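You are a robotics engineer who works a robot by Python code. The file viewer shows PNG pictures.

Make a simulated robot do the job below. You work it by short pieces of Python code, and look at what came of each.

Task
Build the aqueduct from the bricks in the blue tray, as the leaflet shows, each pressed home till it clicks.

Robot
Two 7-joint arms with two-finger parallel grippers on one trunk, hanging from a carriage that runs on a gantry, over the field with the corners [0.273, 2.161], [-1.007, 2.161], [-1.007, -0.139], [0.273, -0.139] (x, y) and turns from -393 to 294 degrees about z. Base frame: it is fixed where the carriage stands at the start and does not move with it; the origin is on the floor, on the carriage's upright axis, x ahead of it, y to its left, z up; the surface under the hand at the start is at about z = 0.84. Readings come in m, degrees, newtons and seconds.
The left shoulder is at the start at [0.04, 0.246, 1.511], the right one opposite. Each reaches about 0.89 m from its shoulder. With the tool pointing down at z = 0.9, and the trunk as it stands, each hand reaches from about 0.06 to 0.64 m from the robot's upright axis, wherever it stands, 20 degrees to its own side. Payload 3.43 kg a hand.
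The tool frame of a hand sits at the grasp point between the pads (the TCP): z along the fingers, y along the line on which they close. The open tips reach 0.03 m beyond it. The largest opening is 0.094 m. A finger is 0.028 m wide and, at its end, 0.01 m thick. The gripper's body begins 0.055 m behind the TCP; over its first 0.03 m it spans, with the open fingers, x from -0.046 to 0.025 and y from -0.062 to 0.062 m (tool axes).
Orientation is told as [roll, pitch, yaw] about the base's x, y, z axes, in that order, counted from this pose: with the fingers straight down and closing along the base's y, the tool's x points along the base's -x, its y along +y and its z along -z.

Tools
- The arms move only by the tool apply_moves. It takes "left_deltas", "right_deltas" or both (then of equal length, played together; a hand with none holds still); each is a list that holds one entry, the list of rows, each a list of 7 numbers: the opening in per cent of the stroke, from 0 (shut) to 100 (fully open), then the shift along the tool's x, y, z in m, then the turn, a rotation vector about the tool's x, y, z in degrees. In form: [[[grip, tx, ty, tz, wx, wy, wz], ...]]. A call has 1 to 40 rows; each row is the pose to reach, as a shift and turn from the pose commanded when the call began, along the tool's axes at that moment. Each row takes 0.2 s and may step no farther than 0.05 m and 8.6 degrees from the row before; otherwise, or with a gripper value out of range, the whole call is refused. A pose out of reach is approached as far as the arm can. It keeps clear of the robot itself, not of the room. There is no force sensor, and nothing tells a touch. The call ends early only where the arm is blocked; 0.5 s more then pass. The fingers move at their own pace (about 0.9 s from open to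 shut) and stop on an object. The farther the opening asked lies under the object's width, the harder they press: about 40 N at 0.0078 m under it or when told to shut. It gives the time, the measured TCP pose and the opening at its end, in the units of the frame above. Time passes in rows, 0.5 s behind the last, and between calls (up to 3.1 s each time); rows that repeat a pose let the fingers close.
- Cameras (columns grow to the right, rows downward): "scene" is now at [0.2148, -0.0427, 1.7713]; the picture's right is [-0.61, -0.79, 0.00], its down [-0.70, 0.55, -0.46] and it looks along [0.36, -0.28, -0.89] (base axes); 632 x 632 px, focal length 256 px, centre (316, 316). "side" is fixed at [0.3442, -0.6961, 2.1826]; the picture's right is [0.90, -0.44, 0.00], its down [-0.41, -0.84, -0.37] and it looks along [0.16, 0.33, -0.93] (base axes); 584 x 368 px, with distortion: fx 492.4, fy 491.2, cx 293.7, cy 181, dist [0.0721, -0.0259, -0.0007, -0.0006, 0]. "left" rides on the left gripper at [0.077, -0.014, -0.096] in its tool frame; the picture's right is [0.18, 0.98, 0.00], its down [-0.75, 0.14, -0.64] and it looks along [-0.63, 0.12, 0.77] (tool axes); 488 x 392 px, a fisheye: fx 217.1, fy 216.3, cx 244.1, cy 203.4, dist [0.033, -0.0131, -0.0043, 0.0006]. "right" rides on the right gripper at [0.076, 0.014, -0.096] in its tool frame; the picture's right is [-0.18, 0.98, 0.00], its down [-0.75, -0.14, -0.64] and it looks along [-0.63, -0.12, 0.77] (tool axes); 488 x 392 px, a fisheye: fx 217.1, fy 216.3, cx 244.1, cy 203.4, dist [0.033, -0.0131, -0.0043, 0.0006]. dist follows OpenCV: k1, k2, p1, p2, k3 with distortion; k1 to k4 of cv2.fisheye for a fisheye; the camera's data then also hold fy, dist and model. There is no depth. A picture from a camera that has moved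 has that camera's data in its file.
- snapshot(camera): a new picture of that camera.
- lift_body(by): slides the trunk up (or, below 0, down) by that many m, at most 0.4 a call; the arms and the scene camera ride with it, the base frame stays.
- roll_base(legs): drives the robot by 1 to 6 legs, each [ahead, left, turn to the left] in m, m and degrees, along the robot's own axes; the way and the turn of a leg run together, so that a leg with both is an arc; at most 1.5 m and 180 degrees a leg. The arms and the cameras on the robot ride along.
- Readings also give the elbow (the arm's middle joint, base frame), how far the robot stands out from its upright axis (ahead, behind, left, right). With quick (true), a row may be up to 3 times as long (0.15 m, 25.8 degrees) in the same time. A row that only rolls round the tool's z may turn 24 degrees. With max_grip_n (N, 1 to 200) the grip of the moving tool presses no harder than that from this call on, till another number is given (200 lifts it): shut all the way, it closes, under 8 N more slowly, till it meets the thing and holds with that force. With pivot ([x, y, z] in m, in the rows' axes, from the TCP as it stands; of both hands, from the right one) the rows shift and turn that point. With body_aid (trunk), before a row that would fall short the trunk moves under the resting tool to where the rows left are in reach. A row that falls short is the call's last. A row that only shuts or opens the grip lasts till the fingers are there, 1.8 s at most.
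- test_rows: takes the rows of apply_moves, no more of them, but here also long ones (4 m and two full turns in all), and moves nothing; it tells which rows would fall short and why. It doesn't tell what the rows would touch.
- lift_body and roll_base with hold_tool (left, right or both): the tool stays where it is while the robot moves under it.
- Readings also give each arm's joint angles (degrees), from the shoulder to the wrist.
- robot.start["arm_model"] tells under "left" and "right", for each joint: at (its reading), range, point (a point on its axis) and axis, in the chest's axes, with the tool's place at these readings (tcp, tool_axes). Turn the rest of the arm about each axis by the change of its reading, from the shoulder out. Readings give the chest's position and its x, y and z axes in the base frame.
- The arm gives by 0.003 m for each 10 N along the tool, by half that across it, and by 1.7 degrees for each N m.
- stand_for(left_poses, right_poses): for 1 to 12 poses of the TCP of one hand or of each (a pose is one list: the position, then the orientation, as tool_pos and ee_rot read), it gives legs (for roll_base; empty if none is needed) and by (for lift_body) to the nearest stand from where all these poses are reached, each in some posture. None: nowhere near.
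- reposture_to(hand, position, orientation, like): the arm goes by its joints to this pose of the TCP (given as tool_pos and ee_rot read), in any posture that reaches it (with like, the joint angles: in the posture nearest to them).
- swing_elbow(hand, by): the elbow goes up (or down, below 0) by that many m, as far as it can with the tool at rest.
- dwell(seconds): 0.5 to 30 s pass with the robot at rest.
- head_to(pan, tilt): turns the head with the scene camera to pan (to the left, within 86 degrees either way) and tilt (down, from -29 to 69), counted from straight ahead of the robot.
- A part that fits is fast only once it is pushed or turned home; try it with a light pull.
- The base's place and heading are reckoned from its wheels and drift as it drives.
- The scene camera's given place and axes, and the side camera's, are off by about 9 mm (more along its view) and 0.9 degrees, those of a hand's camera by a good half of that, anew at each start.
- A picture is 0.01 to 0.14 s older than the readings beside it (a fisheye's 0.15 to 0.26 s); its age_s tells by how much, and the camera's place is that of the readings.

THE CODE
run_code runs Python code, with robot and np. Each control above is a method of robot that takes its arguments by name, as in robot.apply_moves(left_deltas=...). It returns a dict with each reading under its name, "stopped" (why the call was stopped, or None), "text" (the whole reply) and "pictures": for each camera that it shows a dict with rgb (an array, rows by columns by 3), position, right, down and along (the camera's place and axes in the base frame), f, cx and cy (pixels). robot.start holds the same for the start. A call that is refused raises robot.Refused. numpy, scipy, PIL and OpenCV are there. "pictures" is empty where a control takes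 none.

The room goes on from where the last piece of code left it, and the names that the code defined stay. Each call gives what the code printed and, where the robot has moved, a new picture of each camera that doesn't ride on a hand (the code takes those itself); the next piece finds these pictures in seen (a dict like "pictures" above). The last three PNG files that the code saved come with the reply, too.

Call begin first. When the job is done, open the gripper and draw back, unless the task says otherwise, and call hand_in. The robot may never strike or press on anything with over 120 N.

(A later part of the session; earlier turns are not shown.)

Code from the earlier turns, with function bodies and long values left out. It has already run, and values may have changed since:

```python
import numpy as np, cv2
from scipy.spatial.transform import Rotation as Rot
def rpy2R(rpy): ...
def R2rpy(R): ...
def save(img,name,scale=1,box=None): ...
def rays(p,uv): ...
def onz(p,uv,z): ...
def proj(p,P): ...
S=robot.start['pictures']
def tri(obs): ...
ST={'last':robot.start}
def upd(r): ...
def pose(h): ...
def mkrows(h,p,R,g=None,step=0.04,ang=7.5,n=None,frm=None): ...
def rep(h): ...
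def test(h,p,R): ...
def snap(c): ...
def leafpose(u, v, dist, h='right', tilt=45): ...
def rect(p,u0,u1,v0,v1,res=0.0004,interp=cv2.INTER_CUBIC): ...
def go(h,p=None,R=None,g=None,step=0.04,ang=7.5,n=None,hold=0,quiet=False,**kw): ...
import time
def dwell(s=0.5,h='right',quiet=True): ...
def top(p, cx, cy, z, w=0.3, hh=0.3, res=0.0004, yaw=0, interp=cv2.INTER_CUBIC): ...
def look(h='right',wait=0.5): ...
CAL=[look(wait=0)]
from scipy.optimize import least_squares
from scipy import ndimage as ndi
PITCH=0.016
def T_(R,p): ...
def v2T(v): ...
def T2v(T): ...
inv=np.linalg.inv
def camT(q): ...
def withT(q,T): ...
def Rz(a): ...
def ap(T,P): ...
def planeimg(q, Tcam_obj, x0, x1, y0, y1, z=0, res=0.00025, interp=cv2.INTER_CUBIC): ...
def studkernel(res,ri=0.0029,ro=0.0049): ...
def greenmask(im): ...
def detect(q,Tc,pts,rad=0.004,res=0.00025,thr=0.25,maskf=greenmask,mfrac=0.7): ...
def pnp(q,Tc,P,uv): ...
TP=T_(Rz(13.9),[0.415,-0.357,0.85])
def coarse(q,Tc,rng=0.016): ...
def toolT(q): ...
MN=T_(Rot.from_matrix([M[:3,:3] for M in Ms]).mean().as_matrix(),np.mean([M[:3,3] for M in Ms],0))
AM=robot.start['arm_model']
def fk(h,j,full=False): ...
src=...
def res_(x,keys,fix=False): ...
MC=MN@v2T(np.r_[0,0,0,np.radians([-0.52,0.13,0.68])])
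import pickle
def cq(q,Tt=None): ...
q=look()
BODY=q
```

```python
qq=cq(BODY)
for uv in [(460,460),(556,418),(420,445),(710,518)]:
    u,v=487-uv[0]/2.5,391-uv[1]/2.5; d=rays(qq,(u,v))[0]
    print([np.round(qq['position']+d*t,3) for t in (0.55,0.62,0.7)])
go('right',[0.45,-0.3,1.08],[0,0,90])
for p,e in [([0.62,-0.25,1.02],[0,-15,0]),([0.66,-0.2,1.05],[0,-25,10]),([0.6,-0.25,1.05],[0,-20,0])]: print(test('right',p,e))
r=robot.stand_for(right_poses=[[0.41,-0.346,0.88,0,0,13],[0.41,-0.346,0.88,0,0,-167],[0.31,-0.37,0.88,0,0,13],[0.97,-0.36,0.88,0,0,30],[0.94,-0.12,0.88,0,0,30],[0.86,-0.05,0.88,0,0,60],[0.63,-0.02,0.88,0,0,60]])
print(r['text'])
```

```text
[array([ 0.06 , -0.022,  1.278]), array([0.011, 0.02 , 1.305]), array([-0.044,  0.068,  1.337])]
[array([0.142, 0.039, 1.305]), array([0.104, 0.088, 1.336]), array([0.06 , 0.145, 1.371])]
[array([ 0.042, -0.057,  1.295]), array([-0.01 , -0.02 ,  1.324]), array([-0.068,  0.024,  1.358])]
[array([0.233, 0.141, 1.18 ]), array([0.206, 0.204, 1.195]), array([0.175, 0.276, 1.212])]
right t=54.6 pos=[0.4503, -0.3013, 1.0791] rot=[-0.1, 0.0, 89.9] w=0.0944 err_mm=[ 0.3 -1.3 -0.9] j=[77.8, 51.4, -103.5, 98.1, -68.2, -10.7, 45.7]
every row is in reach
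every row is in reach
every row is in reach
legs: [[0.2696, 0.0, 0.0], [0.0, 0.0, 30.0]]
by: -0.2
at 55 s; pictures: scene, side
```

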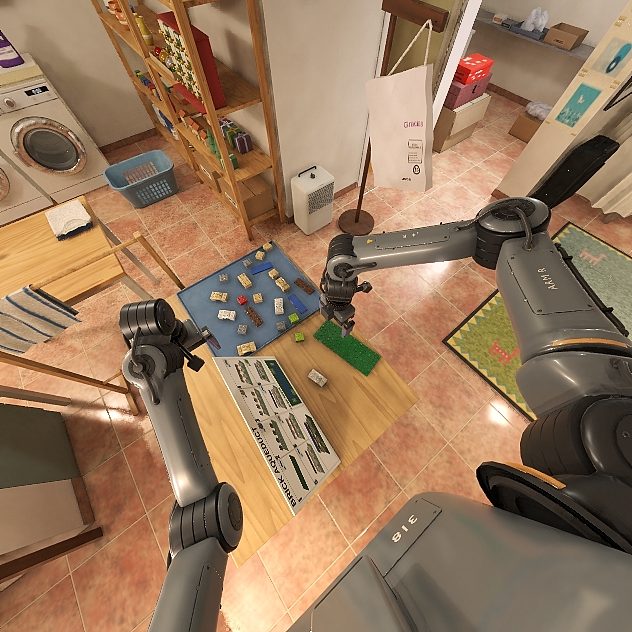

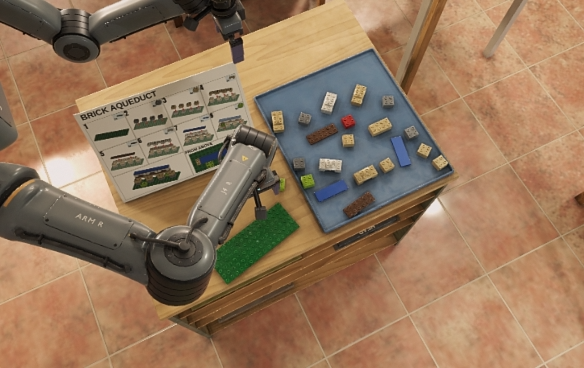

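```python
go('right',[0.62,-0.25,1.04],[0,-5,10]); q=look(); save(q['rgb'],'a.png',2.5)
save(top(cq(q),0.75,-0.2,0.865,0.6,0.55,0.0005),'b.png')
def jac(h,j):
    m=AM[h]; T=np.eye(4); A=[];Pn=[]
    for a,p,d in zip(m['axis'],m['point'],np.array(j)-m['at']):
        a=np.array(a,float);a/=np.linalg.norm(a);p=np.array(p)
        A.append(T[:3,:3]@a);Pn.append(ap(T,p))
        R=cv2.Rodrigues(a*np.radians(d))[0]; T=T@T_(R,p-R@p)
    E=T@T_(np.array(m['tool_axes']).T,m['tcp']); A=np.array(A);Pn=np.array(Pn)
    return E,np.vstack([np.cross(A,E[:3,3]-Pn).T,A.T])
def ik(h,Tc,j0,it=60):
    rg=np.array(AM[h]['range']); j=np.array(j0,float); mid=rg.mean(1); half=(rg[:,1]-rg[:,0])/2
    for i in range(it):
        E,J=jac(h,j); e=np.r_[Tc[:3,3]-E[:3,3],cv2.Rodrigues(Tc[:3,:3]@E[:3,:3].T)[0].ravel()]
        W=np.array([1,1,1,.3,.3,.3]); J=J*W[:,None]; e=e*W
        Ji=J.T@inv(J@J.T+1e-4*np.eye(6)); g=-((j-mid)/half)**7*0.5*(i<it-8)
        d=np.degrees(Ji@e+(np.eye(7)-Ji@J)@g); d*=min(1,15/max(1e-9,np.abs(d).max()))
        j=np.clip(j+d,rg[:,0],rg[:,1])
    return j,np.linalg.norm(e),np.minimum(j-rg[:,0],rg[:,1]-j).min()
targets=[([0.317,-0.368,0.88],13.4),([0.505,-0.324,0.88],13.4),([0.33,-0.368,1.02],13.4),([0.5,-0.324,1.02],13.4),([0.97,-0.36,0.875],30),([0.97,-0.36,0.95],30),([0.94,-0.12,0.875],30),([0.86,-0.05,0.95],60),([0.63,-0.02,0.875],60)]
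for st in [(0.27,-0.135,0,1.4),(0.27,-0.135,30,1.4),(0.27,-0.135,30,1.45),(0.27,-0.135,45,1.4),(0.27,-0.135,45,1.45),(0.27,-0.135,60,1.4),(0.27,-0.135,60,1.45),(0.27,-0.135,80,1.45)]:
    C=T_(Rz(st[2]),[st[0],st[1],st[3]]); o=[]
    for p,y in targets:
        j,e,m=ik('right',inv(C)@T_(rpy2R([0,0,y]),p),[55,45,-95,80,-55,-15,90]); o.append(int(m) if e<0.001 else -int(e*1000))
    print(st,o)
```

```text
right t=57.3 pos=[0.6211, -0.2504, 1.0399] rot=[0.0, -4.6, 9.8] w=0.0944 err_mm=[ 1.1 -0.4 -0.1] j=[71.1, 21.9, -92.4, 44.8, -66.3, -6.5, 102.1]
(0.27, -0.135, 0, 1.4) [9, 15, -209, -15, -228, -207, -275, -129, 12]
(0.27, -0.135, 30, 1.4) [15, 12, -121, -113, 23, 18, 18, 16, 15]
(0.27, -0.135, 30, 1.45) [24, 21, -129, -38, 24, 21, 15, 18, 18]
(0.27, -0.135, 45, 1.4) [14, 10, -158, -170, 31, 24, 21, 17, 16]
(0.27, -0.135, 45, 1.45) [25, 19, -187, -58, 34, 29, 24, 20, 19]
(0.27, -0.135, 60, 1.4) [-215, 13, -218, -102, 55, 44, 29, 20, 18]
(0.27, -0.135, 60, 1.45) [18, 22, -154, -21, 59, 51, 32, 25, 23]
(0.27, -0.135, 80, 1.45) [13, 30, -163, 5, 26, 22, 34, 38, 27]
at 58 s; pictures: scene, side, a.png, b.png
```

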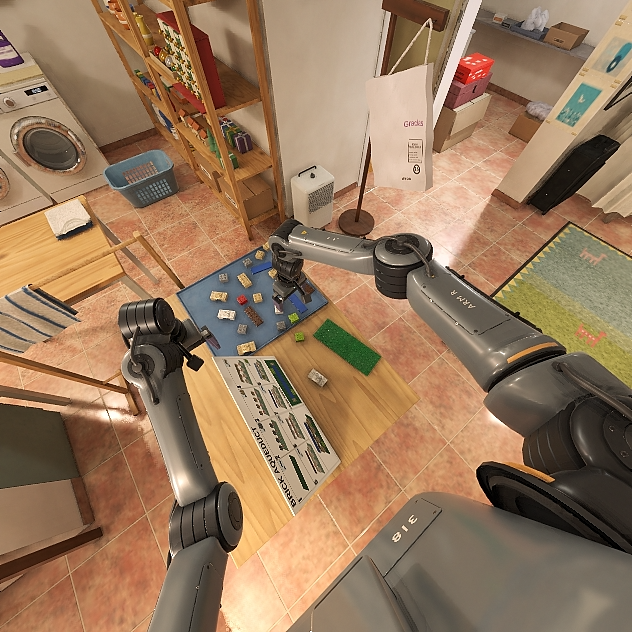

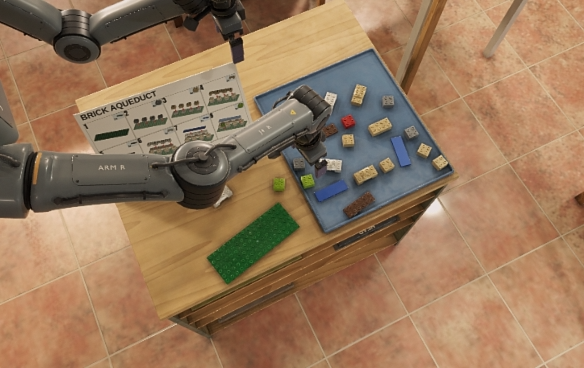

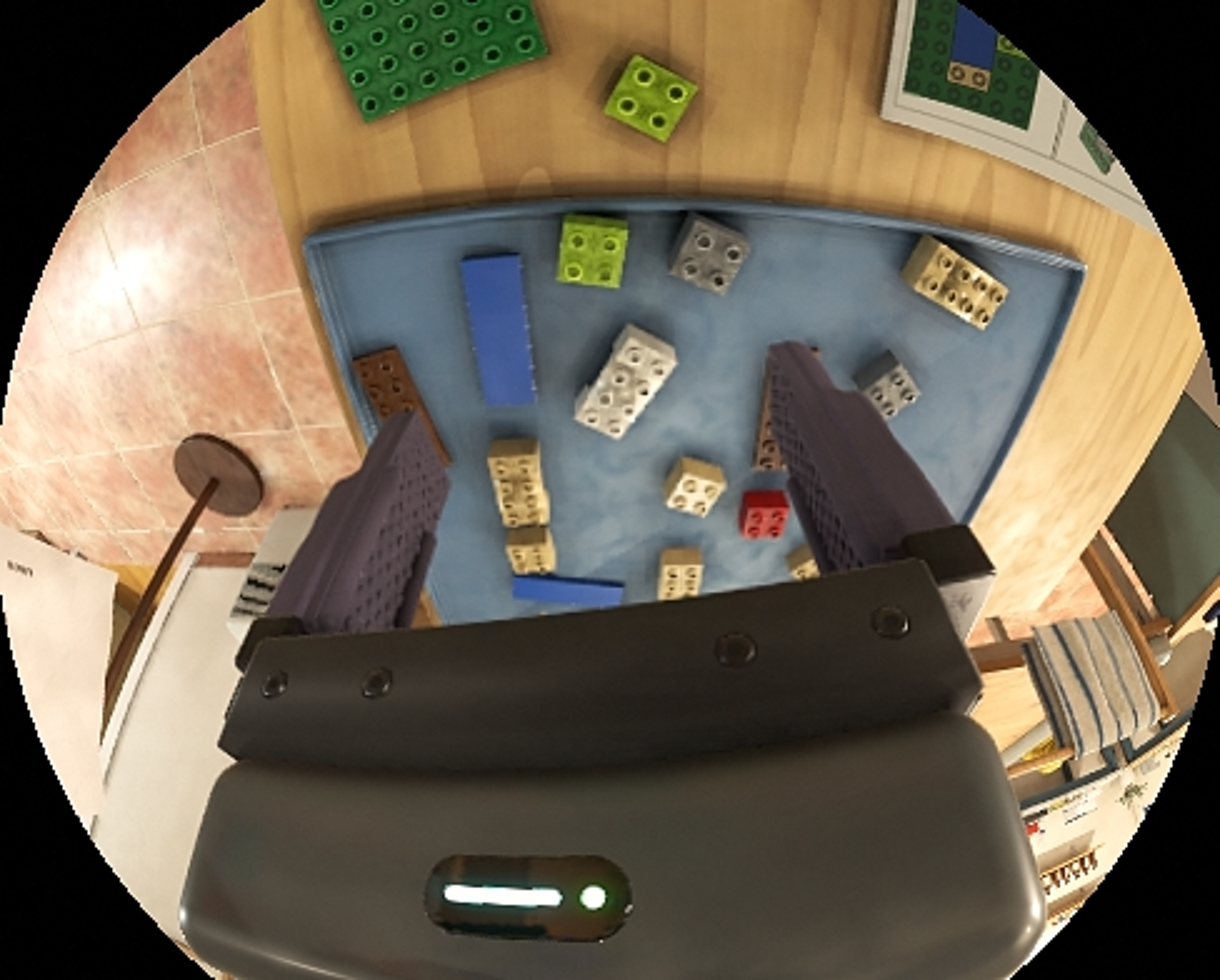

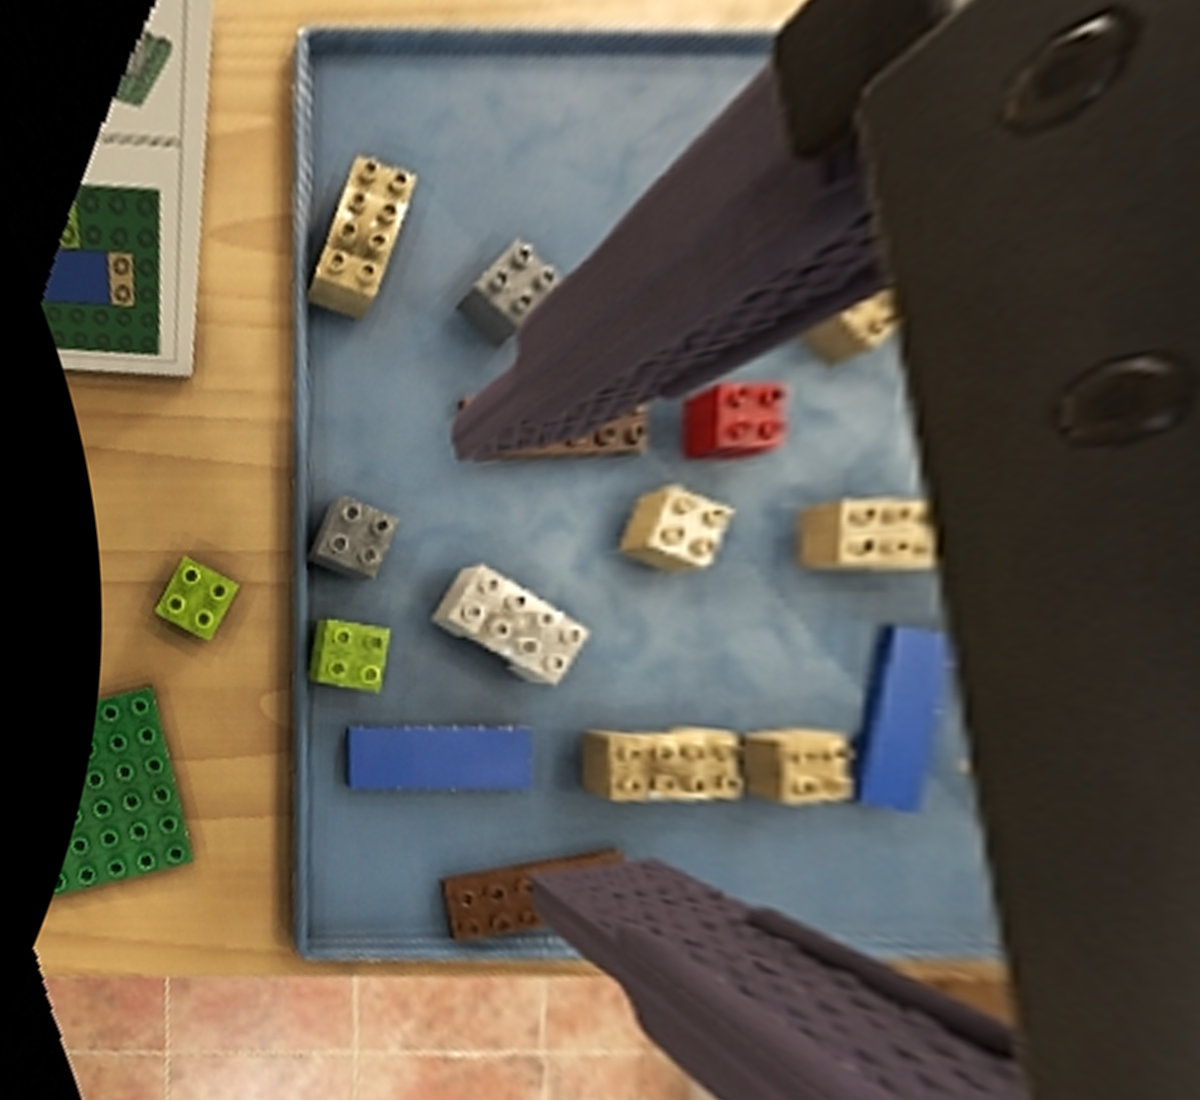

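```python
seeds=[[55,45,-95,80,-55,-15,90],[40,70,-100,120,-40,-40,120],[20,60,-80,110,-30,-40,120],[60,90,-100,130,-60,-30,140],[0,50,-60,110,-30,-50,120]]
def bestik(C,p,e):
    b=None
    for s0 in seeds:
        j,er,m=ik('right',inv(C)@T_(rpy2R(e),p),s0,40); sc=m if er<0.001 else -er*1000
        if b is None or sc>b[0]: b=(sc,j)
        if sc>22: break
    return b
t0=time.time()
for st in [(0.27,-0.135,30,1.5),(0.27,-0.135,45,1.5),(0.27,-0.135,60,1.5),(0.27,-0.135,60,1.55),(0.27,-0.135,75,1.5),(0.27,-0.05,45,1.47),(0.27,0,45,1.47),(0.27,-0.05,60,1.5),(0.27,-0.135,45,1.6),(0.27,-0.135,30,1.6)]:
    C=T_(Rz(st[2]),[st[0],st[1],st[3]])
    o=[bestik(C,p,[0,0,y]) for p,y in targets]
    print(st,[int(a[0]) for a in o],np.round(o[0][1]),np.round(o[2][1]))
print(time.time()-t0)
```

```text
(0.27, -0.135, 30, 1.5) [33, 31, 7, 4, 8, 25, 8, 21, 23] [-19.  53. -93. 110.  35. -52.  79.] [-36.  60. -87. 137.  69. -54.  40.]
(0.27, -0.135, 45, 1.5) [36, 29, 8, 3, 33, 34, 29, 23, 26] [-25.  46. -95. 105.  47. -50.  86.] [-47.  52. -85. 131.  75. -45.  48.]
(0.27, -0.135, 60, 1.5) [28, 32, 5, 6, 49, 59, 37, 30, 33] [-30.  38. -96.  98.  56. -48.  95.] [-53.  43. -84. 123.  78. -39.  59.]
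(0.27, -0.135, 60, 1.55) [37, 42, 12, 15, 27, 56, 38, 35, 41] [-28.  34. -93.  88.  45. -45. 104.] [-43.  42. -89. 115.  71. -44.  71.]
(0.27, -0.135, 75, 1.5) [23, 37, 4, 12, 40, 31, 45, 48, 39] [-34.  28. -96.  89.  61. -47. 106.] [-57.  32. -84. 115.  80. -35.  71.]
(0.27, -0.05, 45, 1.47) [30, 27, 7, 2, 37, 37, 30, 24, 28] [-32.  53. -98. 105.  53. -40.  87.] [-47.  63. -97. 129.  76. -34.  61.]
(0.27, 0, 45, 1.47) [30, 31, 9, 7, 28, 40, 33, 26, 34] [ -34.   55. -100.  100.   54.  -34.   91.] [ -46.   66. -103.  123.   74.  -29.   71.]
(0.27, -0.05, 60, 1.5) [27, 38, 7, 13, 38, 56, 45, 39, 39] [-36.  39. -98.  89.  56. -39. 102.] [-52.  48. -95. 114.  77. -33.  75.]
(0.27, -0.135, 45, 1.6) [43, 52, 29, 21, -36, 21, -26, 32, 43] [-23.  37. -89.  83.  30. -41. 100.] [-27.  50. -95. 113.  54. -51.  78.]
(0.27, -0.135, 30, 1.6) [49, 53, 25, 22, -81, -56, -65, 22, 32] [-16.  43. -89.  88.  21. -43.  91.] [-19.  58. -94. 119.  40. -55.  74.]
5.20287299156189
at 58 s; pictures: none, as the robot has not moved
```

```python
print(onz(S['scene'],[(135,413),(183,287),(150,305),(100,533)],0.0))
print(tri([(S['side'],(425,40)),(S['scene'],(160,258))]))
t=test('left',[0.45,0.2,1.38],[0,-60,0]); print(t)
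if 'every' in t: go('left',[0.45,0.2,1.38],[0,-60,0])
r=upd(robot.swing_elbow(hand='left',by=0.1)); print(r['left_elbow'])
go('right',[0.62,-0.27,1.06],[0,0,15])
r=upd(robot.lift_body(by=0.04)); print(r['text'])
```

```text
[[ 1.09997442  0.76288784  0.        ]
 [ 1.82689684  0.09846423 -0.        ]
 [ 1.82775488  0.37905139  0.        ]
 [ 0.61126572  1.13119385  0.        ]]
(array([1.15372906, 0.02259646, 0.92083452]), [array([ 2.6, -8.8]), array([6.9, 2.8])])
left hand would fall short: row 1, 2, 3, 4, 5, 6, 7, 8, 9 (row 1: the arm would meet the robot's body; short by 0.029 m and 6.0 degrees; the last pose is in reach with the trunk moved by 0.1 m; with body_aid the robot looks for a place from which the rows are in reach)
[0.2307, 0.1665, 1.2383]
right t=59.0 pos=[0.6192, -0.2707, 1.0589] rot=[0.1, 0.1, 15.2] w=0.0944 err_mm=[-0.8 -0.7 -1.1] j=[74.1, 19.5, -94.9, 37.7, -72.0, -1.1, 93.5]
time: 60.1
left_tool_pos: [0.5576, 0.0696, 1.2128]
left_ee_rot: [-0.1, 0.0, 0.1]
left_width: 0.094
left_joint angles: [29.9, -12.5, -10.8, 82.8, -12.4, -115.2, 26.9]
left_elbow: [0.2317, 0.1671, 1.2798]
right_tool_pos: [0.6211, -0.2694, 1.0993]
right_ee_rot: [0.0, 0.1, 15.1]
right_width: 0.0944
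right_joint angles: [74.4, 19.4, -96.4, 37.9, -71.3, 0.0, 94.3]
right_elbow: [0.3554, -0.3306, 1.4587]
trunk travel left (down, up): [-0.704, 0.077]
robot x, y, heading: [0.0008, -0.0009, -0.1]
stands out: [0.669, 0.094, 0.315, 0.397]
chest position: [0.0004, -0.0008, 1.5514]
chest axes: [[1.0, 0.0, 0.0], [0.0, 1.0, 0.0], [0.0, 0.0, 1.0]]
head pan, tilt: [-37.9, 62.7]
at 60 s; pictures: scene, side
```

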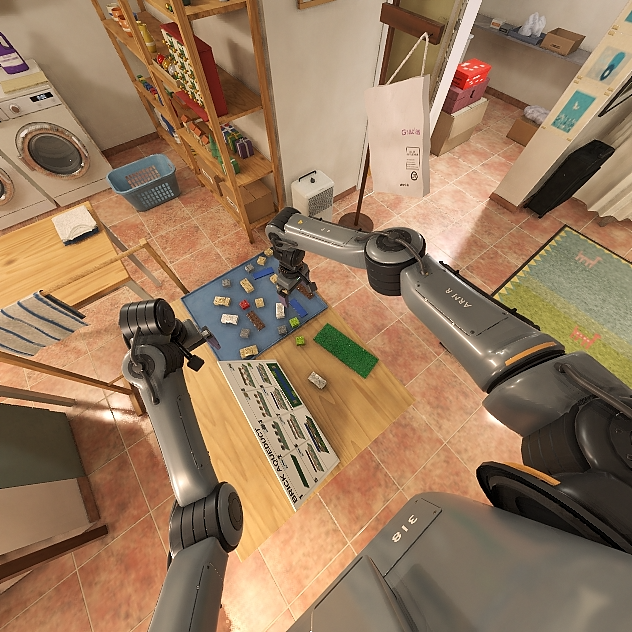

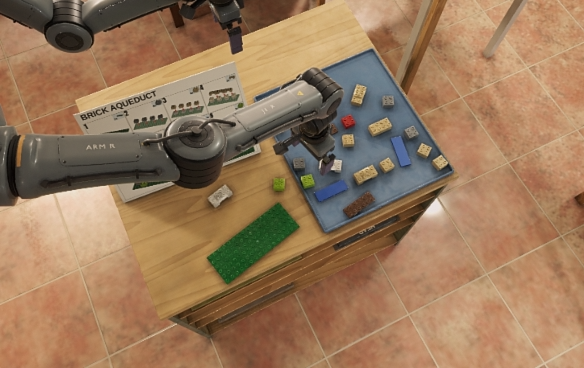

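```python
CMD={h:pose(h) for h in ['left','right']}
for p,e in [([0.6,0.25,1.33],[0,-45,0]),([0.6,0.25,1.28],[0,-35,0]),([0.56,0.2,1.22],[0,-15,0])]:
    t=test('left',p,e); print(t)
    if 'every' in t: go('left',p,e); break
print(ST['last']['left_elbow'])
go('right',[0.62,-0.27,1.05],[0,0,30])
r=upd(robot.roll_base(legs=[[0.0,-0.13,0],[0.265,0,0]],hold_tool='right')); print(r['text'])
```

```text
every row is in reach
left t=62.0 pos=[0.5994, 0.2502, 1.3324] rot=[0.2, -45.1, -0.6] w=0.094 err_mm=[-0.6  0.2  2.4] j=[19.8, -2.6, 6.1, 114.2, -18.7, -88.9, 11.7]
[0.1844, 0.2361, 1.2446]
right t=62.9 pos=[0.6175, -0.2683, 1.0506] rot=[0.0, 0.0, 30.0] w=0.0944 err_mm=[-2.5  1.7  0.6] j=[70.7, 12.8, -103.3, 26.1, -65.1, 6.6, 77.0]
time: 67.0
left_tool_pos: [0.6032, 0.1214, 1.3339]
left_ee_rot: [0.4, -44.9, -0.6]
left_width: 0.094
left_joint angles: [19.8, -2.3, 5.9, 114.2, -18.7, -88.9, 12.0]
left_elbow: [0.1895, 0.1043, 1.2457]
right_tool_pos: [0.6176, -0.2685, 1.0501]
right_ee_rot: [0.0, 0.1, 30.0]
right_width: 0.0944
right_joint angles: [69.4, -4.6, -105.9, 13.9, -66.5, 7.8, 83.2]
right_elbow: [0.3572, -0.3191, 1.4253]
trunk travel left (down, up): [-0.704, 0.077]
robot x, y, heading: [0.0097, -0.131, -0.1]
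stands out: [0.663, 0.094, 0.312, 0.308]
chest position: [0.005, -0.1302, 1.5505]
chest axes: [[1.0, 0.0016, -0.0001], [-0.0016, 1.0, 0.0001], [0.0001, -0.0001, 1.0]]
head pan, tilt: [-37.9, 62.7]
cut short: leg 2
at 67 s; pictures: scene, side
```

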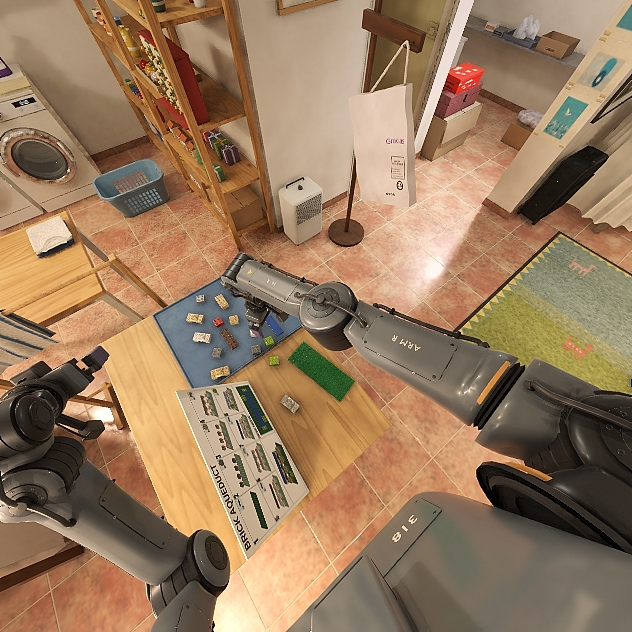

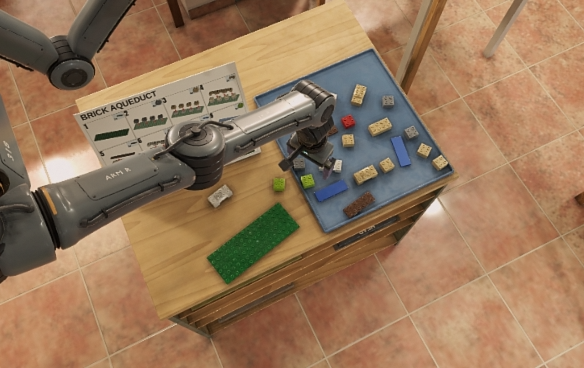

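```python
CMD={h:pose(h) for h in ['left','right']}
go('right',[0.48,-0.38,1.08],[0,0,40])
r=upd(robot.roll_base(legs=[[0.258,0,0]])); print(r['robot x, y, heading'],r['stopped'],r['right_tool_pos'],r['right_joint angles'])
r=upd(robot.roll_base(legs=[[0,0,60]],hold_tool='right')); print(r['text'])
CMD={h:pose(h) for h in ['left','right']}
```

```text
right t=68.8 pos=[0.4804, -0.3798, 1.0775] rot=[-0.1, -0.3, 39.8] w=0.0944 err_mm=[ 0.4  0.2 -2.5] j=[63.5, 41.6, -87.5, 86.6, -72.7, -18.6, 92.0]
[0.2559, -0.1291, 0.1] None [0.7336, -0.3818, 1.0781] [63.5, 41.4, -87.5, 86.4, -72.9, -18.5, 92.0]
time: 79.6
left_tool_pos: [0.3459, 0.5127, 1.3342]
left_ee_rot: [0.4, -44.9, 59.1]
left_width: 0.094
left_joint angles: [19.6, -2.3, 5.8, 114.1, -18.7, -88.7, 12.0]
left_elbow: [0.1448, 0.1449, 1.246]
right_tool_pos: [0.7316, -0.3832, 1.0781]
right_ee_rot: [-0.1, -0.1, 39.5]
right_width: 0.0944
right_joint angles: [34.0, 111.3, -117.3, 119.5, -8.2, -11.8, 102.0]
right_elbow: [0.74, -0.4421, 1.6247]
trunk travel left (down, up): [-0.705, 0.076]
robot x, y, heading: [0.2581, -0.1339, 59.9]
stands out: [0.629, 0.094, 0.312, 0.637]
chest position: [0.2586, -0.1298, 1.5521]
chest axes: [[0.5055, 0.8628, 0.0], [-0.8628, 0.5055, 0.0], [0.0, -0.0001, 1.0]]
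head pan, tilt: [-37.9, 62.7]
at 80 s; pictures: scene, side
```

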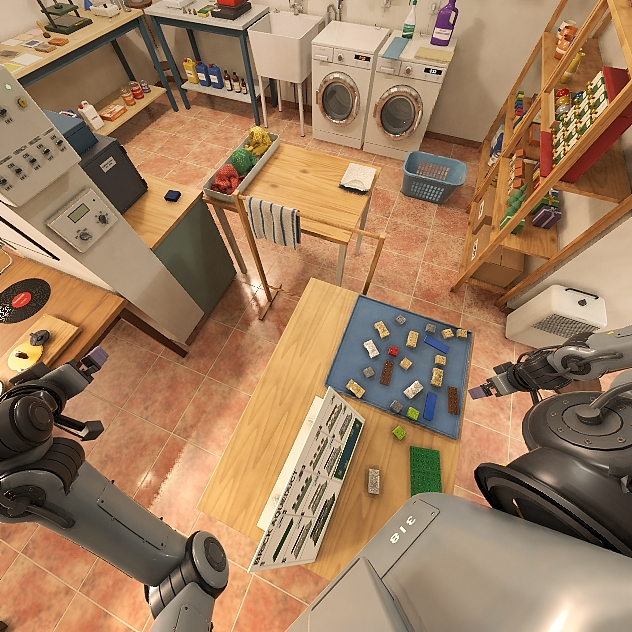

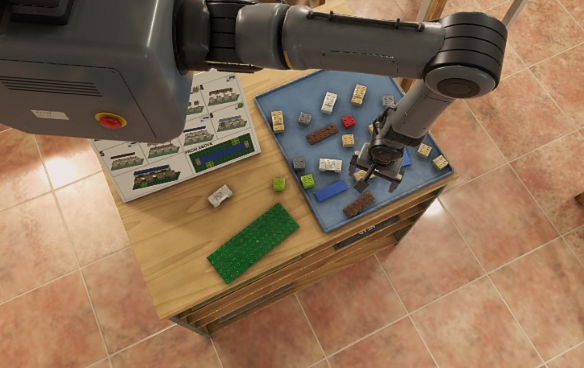

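```python
SUR=[]
for p,e in [([0.90,-0.28,1.0],[0,0,30]),([0.90,-0.10,1.0],[0,0,45]),([0.76,-0.08,1.02],[0,0,30]),([0.76,-0.30,1.02],[0,0,30])]:
    t=test('right',p,e)
    if 'every' not in t: print(t); continue
    go('right',p,e); SUR.append(look())
for p,y in targets[:4]: print(p,test('right',p,[0,0,y]))
save(top(cq(SUR[0]),0.87,-0.27,0.865,0.3,0.32,0.0003),'a.png')
save(top(cq(SUR[1]),0.85,-0.10,0.865,0.34,0.3,0.0003),'b.png')
save(top(cq(SUR[3]),0.73,-0.27,0.865,0.3,0.32,0.0003),'c.png')
```

```text
right t=81.3 pos=[0.9009, -0.2807, 1.0001] rot=[-0.1, 0.2, 29.9] w=0.0944 err_mm=[ 0.9 -0.7  0.1] j=[40.7, 88.0, -102.4, 85.4, -28.5, 2.5, 118.8]
right t=83.2 pos=[0.9011, -0.1001, 0.9999] rot=[0.2, -0.2, 44.8] w=0.0944 err_mm=[ 1.1 -0.1 -0.1] j=[53.6, 71.4, -98.1, 80.3, -45.9, -4.1, 112.7]
right t=84.9 pos=[0.7615, -0.08, 1.0217] rot=[-0.2, -0.1, 30.0] w=0.0944 err_mm=[1.5 0.  1.7] j=[50.6, 73.3, -96.7, 106.4, -48.6, -21.8, 145.1]
right t=87.0 pos=[0.7626, -0.2995, 1.0198] rot=[0.1, -0.1, 30.2] w=0.0944 err_mm=[ 2.6  0.5 -0.2] j=[33.1, 96.4, -106.9, 111.3, -16.8, -15.1, 122.1]
[0.317, -0.368, 0.88] every row is in reach
[0.505, -0.324, 0.88] every row is in reach
[0.33, -0.368, 1.02] every row is in reach
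[0.5, -0.324, 1.02] every row is in reach
at 87 s; pictures: scene, side, a.png, b.png, c.png
```

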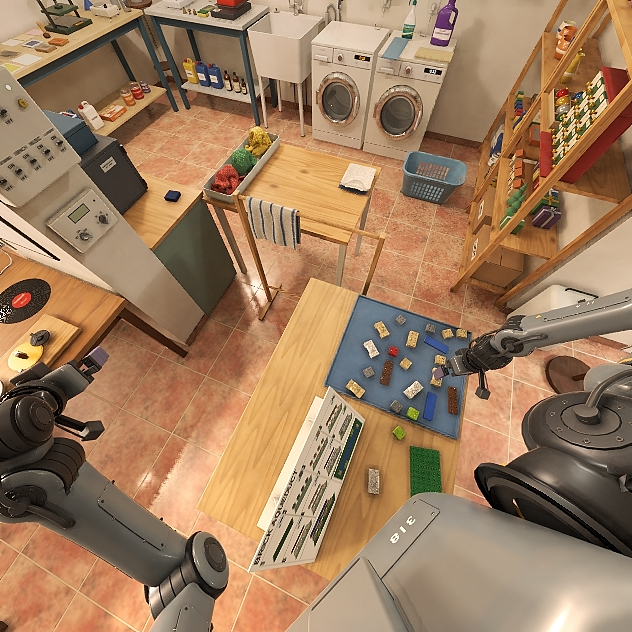

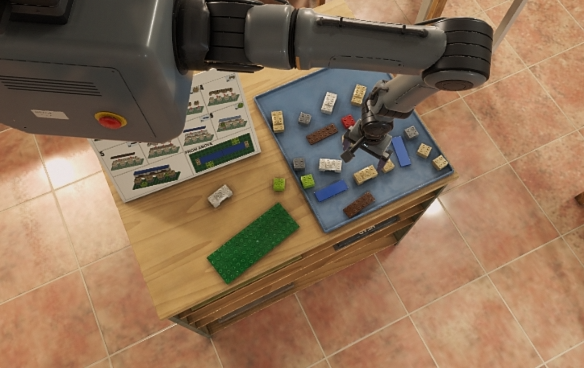

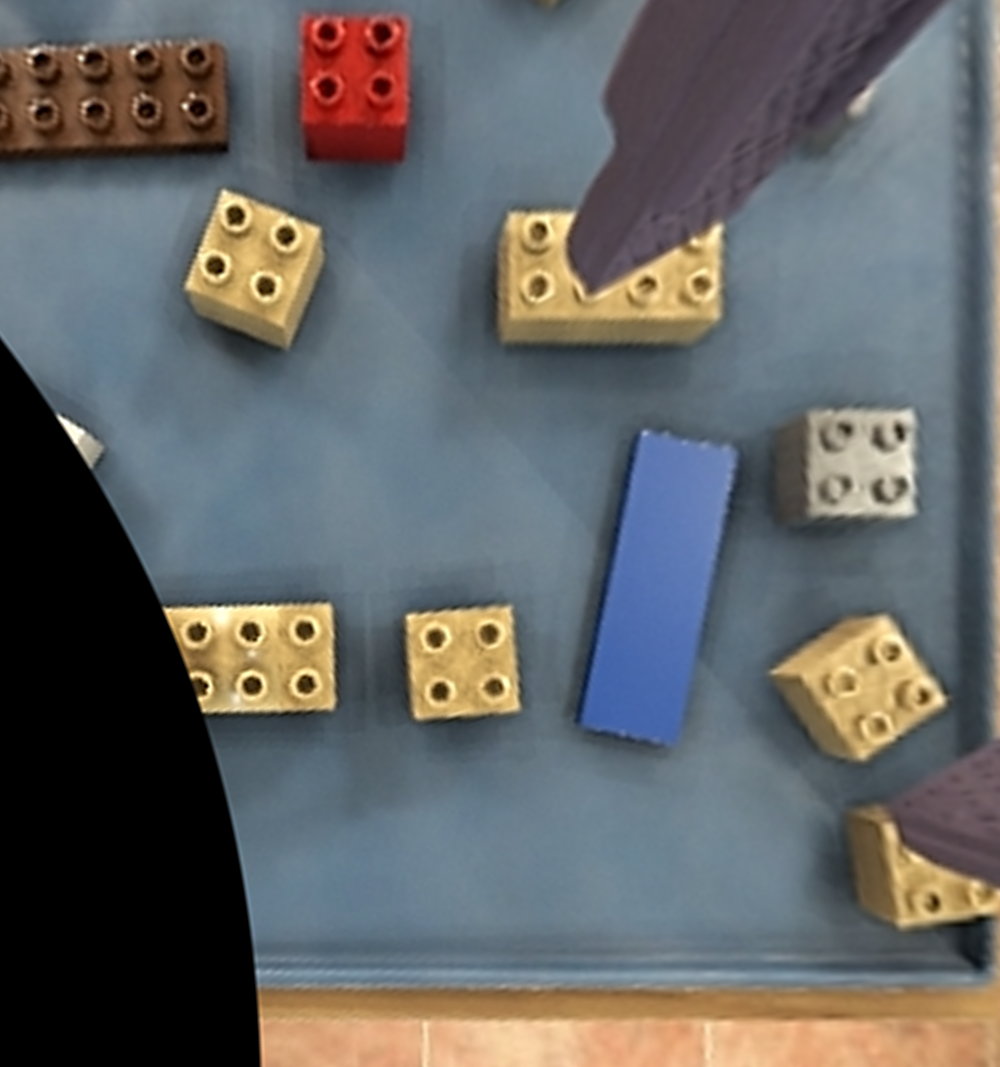

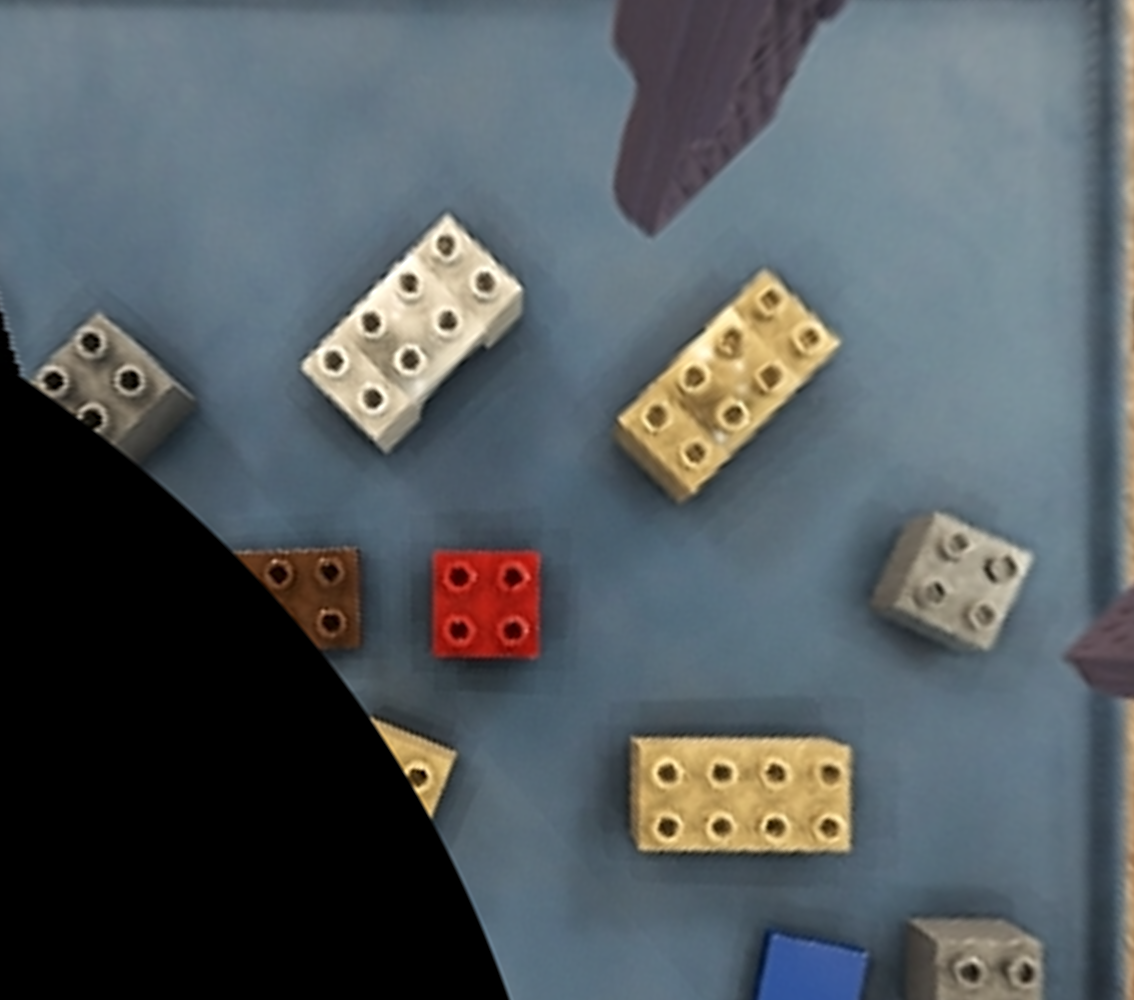

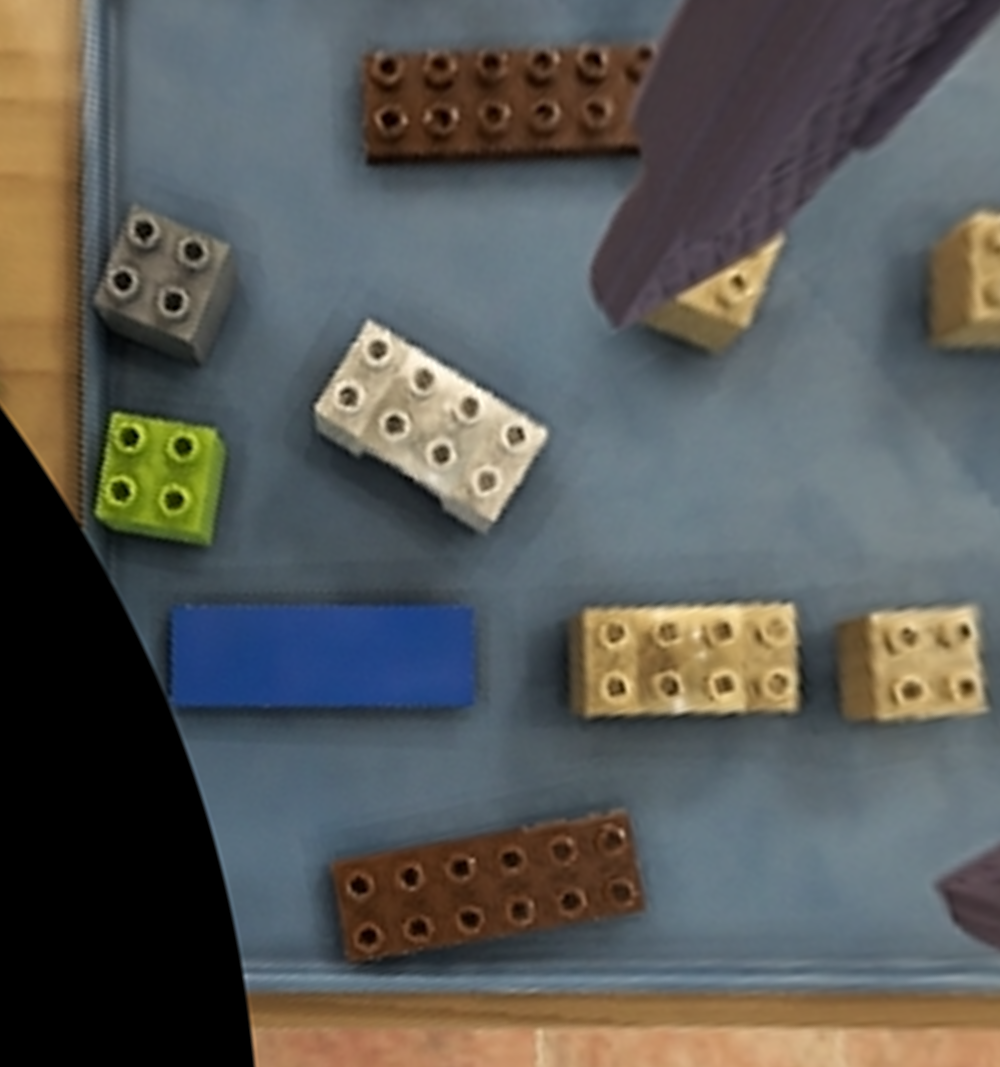

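```python
G1=[]
go('right',[0.93,-0.16,0.98],[0,0,62])
for p,e in [([0.969,-0.124,0.93],[0,0,62]),([0.969,-0.124,0.91],[0,-25,62]),([0.985,-0.10,0.94],[0,15,62])]:
    t=test('right',p,e)
    if 'every' not in t: print(t); continue
    go('right',p,e); G1.append(look())
def crop(q,P,half=40,sc=10):
    u,v=proj(q,P)[0]; u0,v0=int(round(u))-half,int(round(v))-half
    M=np.array([[1/sc,0,u0+0.5/sc-0.5],[0,1/sc,v0+0.5/sc-0.5]])
    im=cv2.warpAffine(q['rgb'],M,(2*half*sc,2*half*sc),flags=cv2.INTER_CUBIC|cv2.WARP_INVERSE_MAP)
    return im,(lambda uv:(np.asarray(uv)-[u0,v0]+0.5)*sc-0.5)
save(np.hstack([crop(cq(q),[0.969,-0.124,0.86],35,8)[0] for q in G1]),'a.png')
save(G1[0]['rgb'],'b.png',2)
```

```text
right t=89.1 pos=[0.9292, -0.1589, 0.9801] rot=[0.1, 0.1, 61.9] w=0.0944 err_mm=[-0.8  1.1  0.1] j=[50.3, 73.7, -101.2, 74.4, -39.5, 1.9, 90.2]
right t=90.0 pos=[0.9711, -0.124, 0.9303] rot=[0.1, 0.1, 61.9] w=0.0944 err_mm=[2.1 0.  0.3] j=[47.9, 57.0, -101.7, 47.1, -38.7, 12.4, 86.0]
right t=91.8 pos=[0.9706, -0.1243, 0.9108] rot=[-0.1, -25.1, 61.9] w=0.0944 err_mm=[ 1.6 -0.3  0.8] j=[29.9, 64.5, -93.1, 57.3, -2.2, 8.3, 88.9]
right t=94.0 pos=[0.9862, -0.099, 0.9395] rot=[-0.1, 14.7, 62.1] w=0.0944 err_mm=[ 1.2  1.  -0.5] j=[51.7, 32.6, -146.1, 12.4, -32.9, 51.3, 108.5]
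at 95 s; pictures: scene, side, a.png, b.png
```

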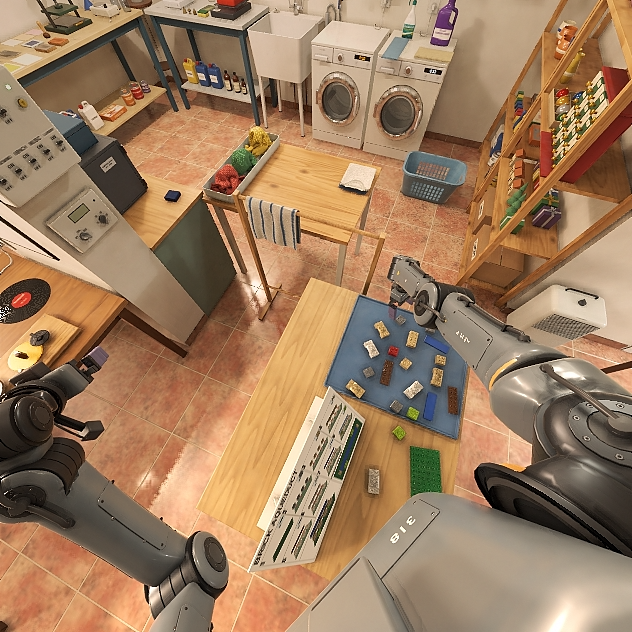

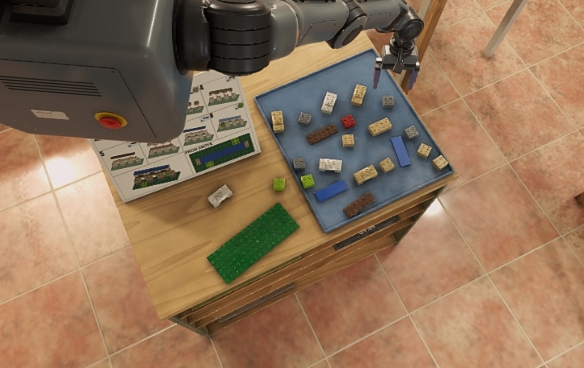

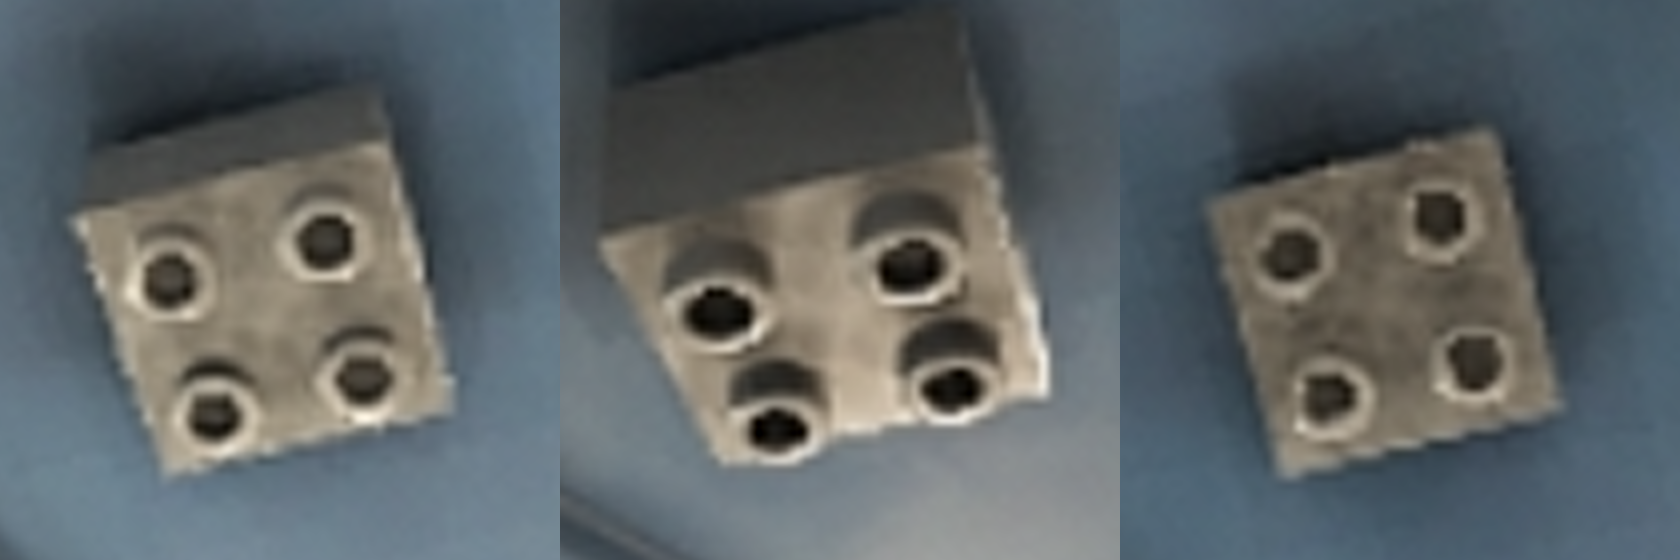

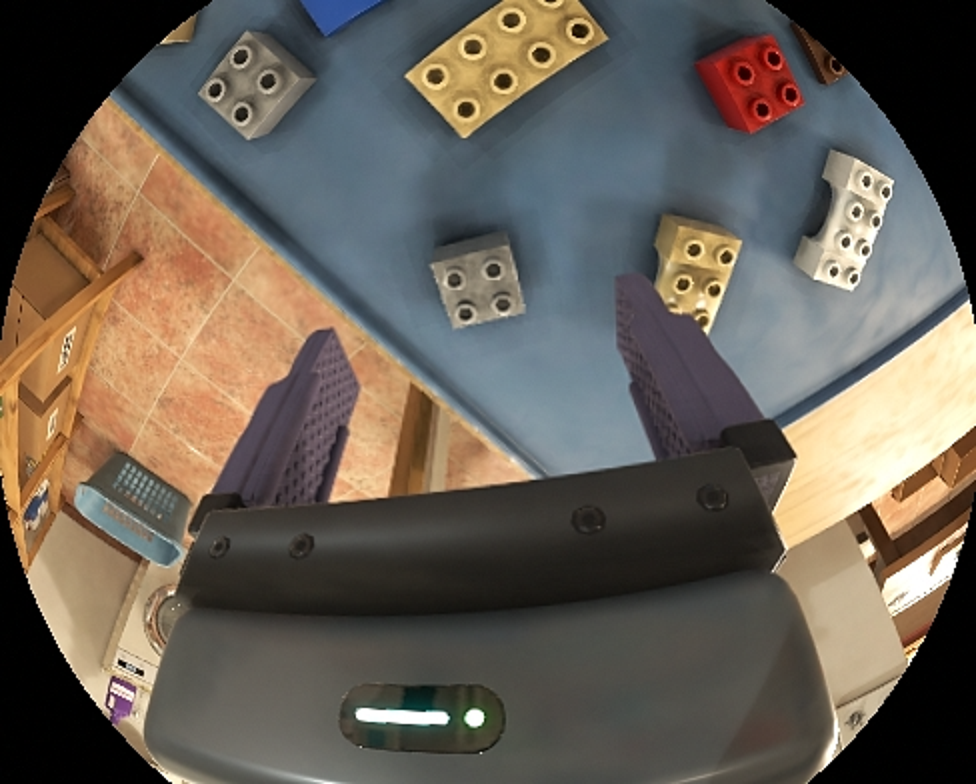

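```python
HS=0.0045; HB=0.0192
def studs(nx,ny,z=0): return np.array([[(i-(nx-1)/2)*PITCH,(j-(ny-1)/2)*PITCH,z] for i in range(nx) for j in range(ny)])
def Tcam(q): return T_(np.array([q['right'],q['down'],q['along']]).T,q['position'])
def boxedges(nx,ny,H,c,n=12,gap=0.0001,marg=0.12):
    # frame: origin at bottom centre. c = camera position in that frame. visible edges as (points, tangents, name)
    a,b=nx*PITCH/2-gap,ny*PITCH/2-gap
    vis={'+x':c[0]>a,'-x':c[0]<-a,'+y':c[1]>b,'-y':c[1]<-b}
    E=[]
    def seg(p,q_,nm):
        p,q_=np.array(p),np.array(q_); L=np.linalg.norm(q_-p); k=max(3,int(L/0.002)); m=min(0.3,0.003/L); t=np.linspace(m,1-m,k)[:,None]
        E.append((p+(q_-p)*t,np.tile((q_-p)/L,(k,1)),nm))
    cs={'+x':((a,-b),(a,b)),'-x':((-a,-b),(-a,b)),'+y':((-a,b),(a,b)),'-y':((-a,-b),(a,-b))}
    for k,(p,q_) in cs.items():
        seg((*p,H),(*q_,H),'t'+k)
        if vis[k]: seg((*p,0),(*q_,0),'b'+k)
    for sx in '+-':
        for sy in '+-':
            if vis[sx+'x'] or vis[sy+'y']:
                p=(a if sx=='+' else -a,b if sy=='+' else -b); seg((*p,0),(*p,H),'v'+sx+sy)
    return E
def circ(c,r,n=16):
    t=np.linspace(0,2*np.pi,n,endpoint=False)
    return np.array(c)+r*np.c_[np.cos(t),np.sin(t),0*t],np.c_[-np.sin(t),np.cos(t),0*t]
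def edgefind(q,P,Tn,rad=2.5):
    uv=proj(q,P); t=proj(q,P+Tn*1e-4)-uv; t/=np.linalg.norm(t,axis=1,keepdims=True); n=np.c_[t[:,1],-t[:,0]]
    s=np.arange(-rad-0.5,rad+0.51,0.125); img=q['rgb'].astype(np.float32); prof=0
    for o in (-1,0,1):
        m=(uv[:,None]+s[None,:,None]*n[:,None]+o*0.8*t[:,None]).astype(np.float32)
        prof=prof+cv2.remap(img,m[...,0],m[...,1],cv2.INTER_CUBIC)/3
    g=np.linalg.norm(prof[:,8:]-prof[:,:-8],axis=2); ss=s[4:-4]; g=ndi.gaussian_filter1d(g,1.5,axis=1)
    k=(g*np.exp(-0.5*(ss/(1.5*rad))**2)).argmax(1); ok=(k>0)&(k<len(ss)-1); gm=g[np.arange(len(k)),k]
    return uv+n*ss[k][:,None],n,ok&(gm>8),gm
def overlay(q,To,nx,ny,H,half=35,sc=8,stud=True,im=None,f=None,col=(255,0,255)):
    if im is None: im,f=crop(q,ap(To,[0,0,H]),half,sc)
    c=ap(inv(To),q['position'])
    pts=[e[0] for e in boxedges(nx,ny,H,c)]
    if stud: pts+=[circ(s,0.0029,10)[0] for s in studs(nx,ny,H+HS)]
    for p in f(proj(q,ap(To,np.vstack(pts)))): cv2.circle(im,(int(round(p[0]*4)),int(round(p[1]*4))),6,col,-1,cv2.LINE_AA,2)
    return im
def xyzyaw(v): return T_(Rz(v[3]),v[:3])
def fitstuds(qs,v0,nx,ny,H,fixz=False,rad=0.005,thr=0.15,verbose=True):
    v=np.array(v0,float); SP=studs(nx,ny,H+HS)
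    for it in range(3):
        ds=[detect(q,inv(xyzyaw(v))@Tcam(q),SP,rad=rad if it==0 else 0.002,maskf=None,thr=thr) for q in qs]
        def f(x):
            x=x.copy()
            if fixz: x[2]=v0[2]
            return np.concatenate([(proj(q,ap(xyzyaw(x),SP[d[:,0].astype(int)]))-d[:,1:3]).ravel() for q,d in zip(qs,ds)])
        s=least_squares(f,v,loss='soft_l1',f_scale=0.3,x_scale=[1e-3,1e-3,1e-3,1]); v=s.x.copy()
        if fixz: v[2]=v0[2]
    if verbose: print('fit',np.round(v,4),'n',[len(d) for d in ds],'rms',np.round(np.sqrt((s.fun**2).mean()),2))
    return v
ims=[]
for q in G1:
    q=cq(q); v=fitstuds([q],[0.969,-0.124,0.843,62],2,2,HB,rad=0.007)
    # edges with free dims
    x=np.r_[v,HB,HS,0.0001,0.0029]
    SP=studs(2,2); d=detect(q,inv(xyzyaw(v))@Tcam(q),studs(2,2,HB+HS),rad=0.002,maskf=None,thr=0.15)
    c=ap(inv(xyzyaw(v)),q['position'])
    for it in range(3):
        def model(x):
            E=boxedges(2,2,HB,c); P=np.vstack([e[0] for e in E]).copy(); Tn=np.vstack([e[1] for e in E])
            P[:,:2]*=(0.016-x[6])/0.0159; P[:,2]=HB+HS-x[5]-(1-P[:,2]/HB)*x[4]
            C=[circ(s,x[7]) for s in studs(2,2,HB+HS)]
            P=np.vstack([P]+[k[0] for k in C]); Tn=np.vstack([Tn]+[k[1] for k in C]); T=xyzyaw(x)
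            return ap(T,P),Tn@T[:3,:3].T
        uv,n,ok,gm=edgefind(q,*model(x),rad=2.5 if it==0 else 1.5)
        s=least_squares(lambda x:(((proj(q,model(x)[0])-uv)*n).sum(1))[ok],x,loss='cauchy',f_scale=0.3,x_scale=[1e-3]*3+[1]+[1e-3]*4); x=s.x
    print('edge',np.round(x,4),ok.sum(),np.round(np.median(np.abs(s.fun)),2))
    ims.append(overlay(q,xyzyaw(v),2,2,HB))
save(np.hstack(ims),'a.png')
```

```text
fit [ 0.9711 -0.1232  0.8448 65.6276] n [4] rms 0.07
edge [ 0.9712 -0.123   0.8442 65.4092  0.0186  0.0042 -0.0001  0.0028] 177 0.13
fit [ 0.9695 -0.125   0.8454 65.4774] n [4] rms 0.03
edge [ 0.9695 -0.1248  0.8452 65.361   0.0188  0.0042  0.0002  0.0028] 180 0.14
fit [ 0.9716 -0.1237  0.8442 65.2974] n [4] rms 0.06
edge [ 0.9716 -0.1237  0.8442 65.2938  0.0195  0.0036  0.0001  0.0028] 181 0.13
at 95 s; pictures: a.png
```

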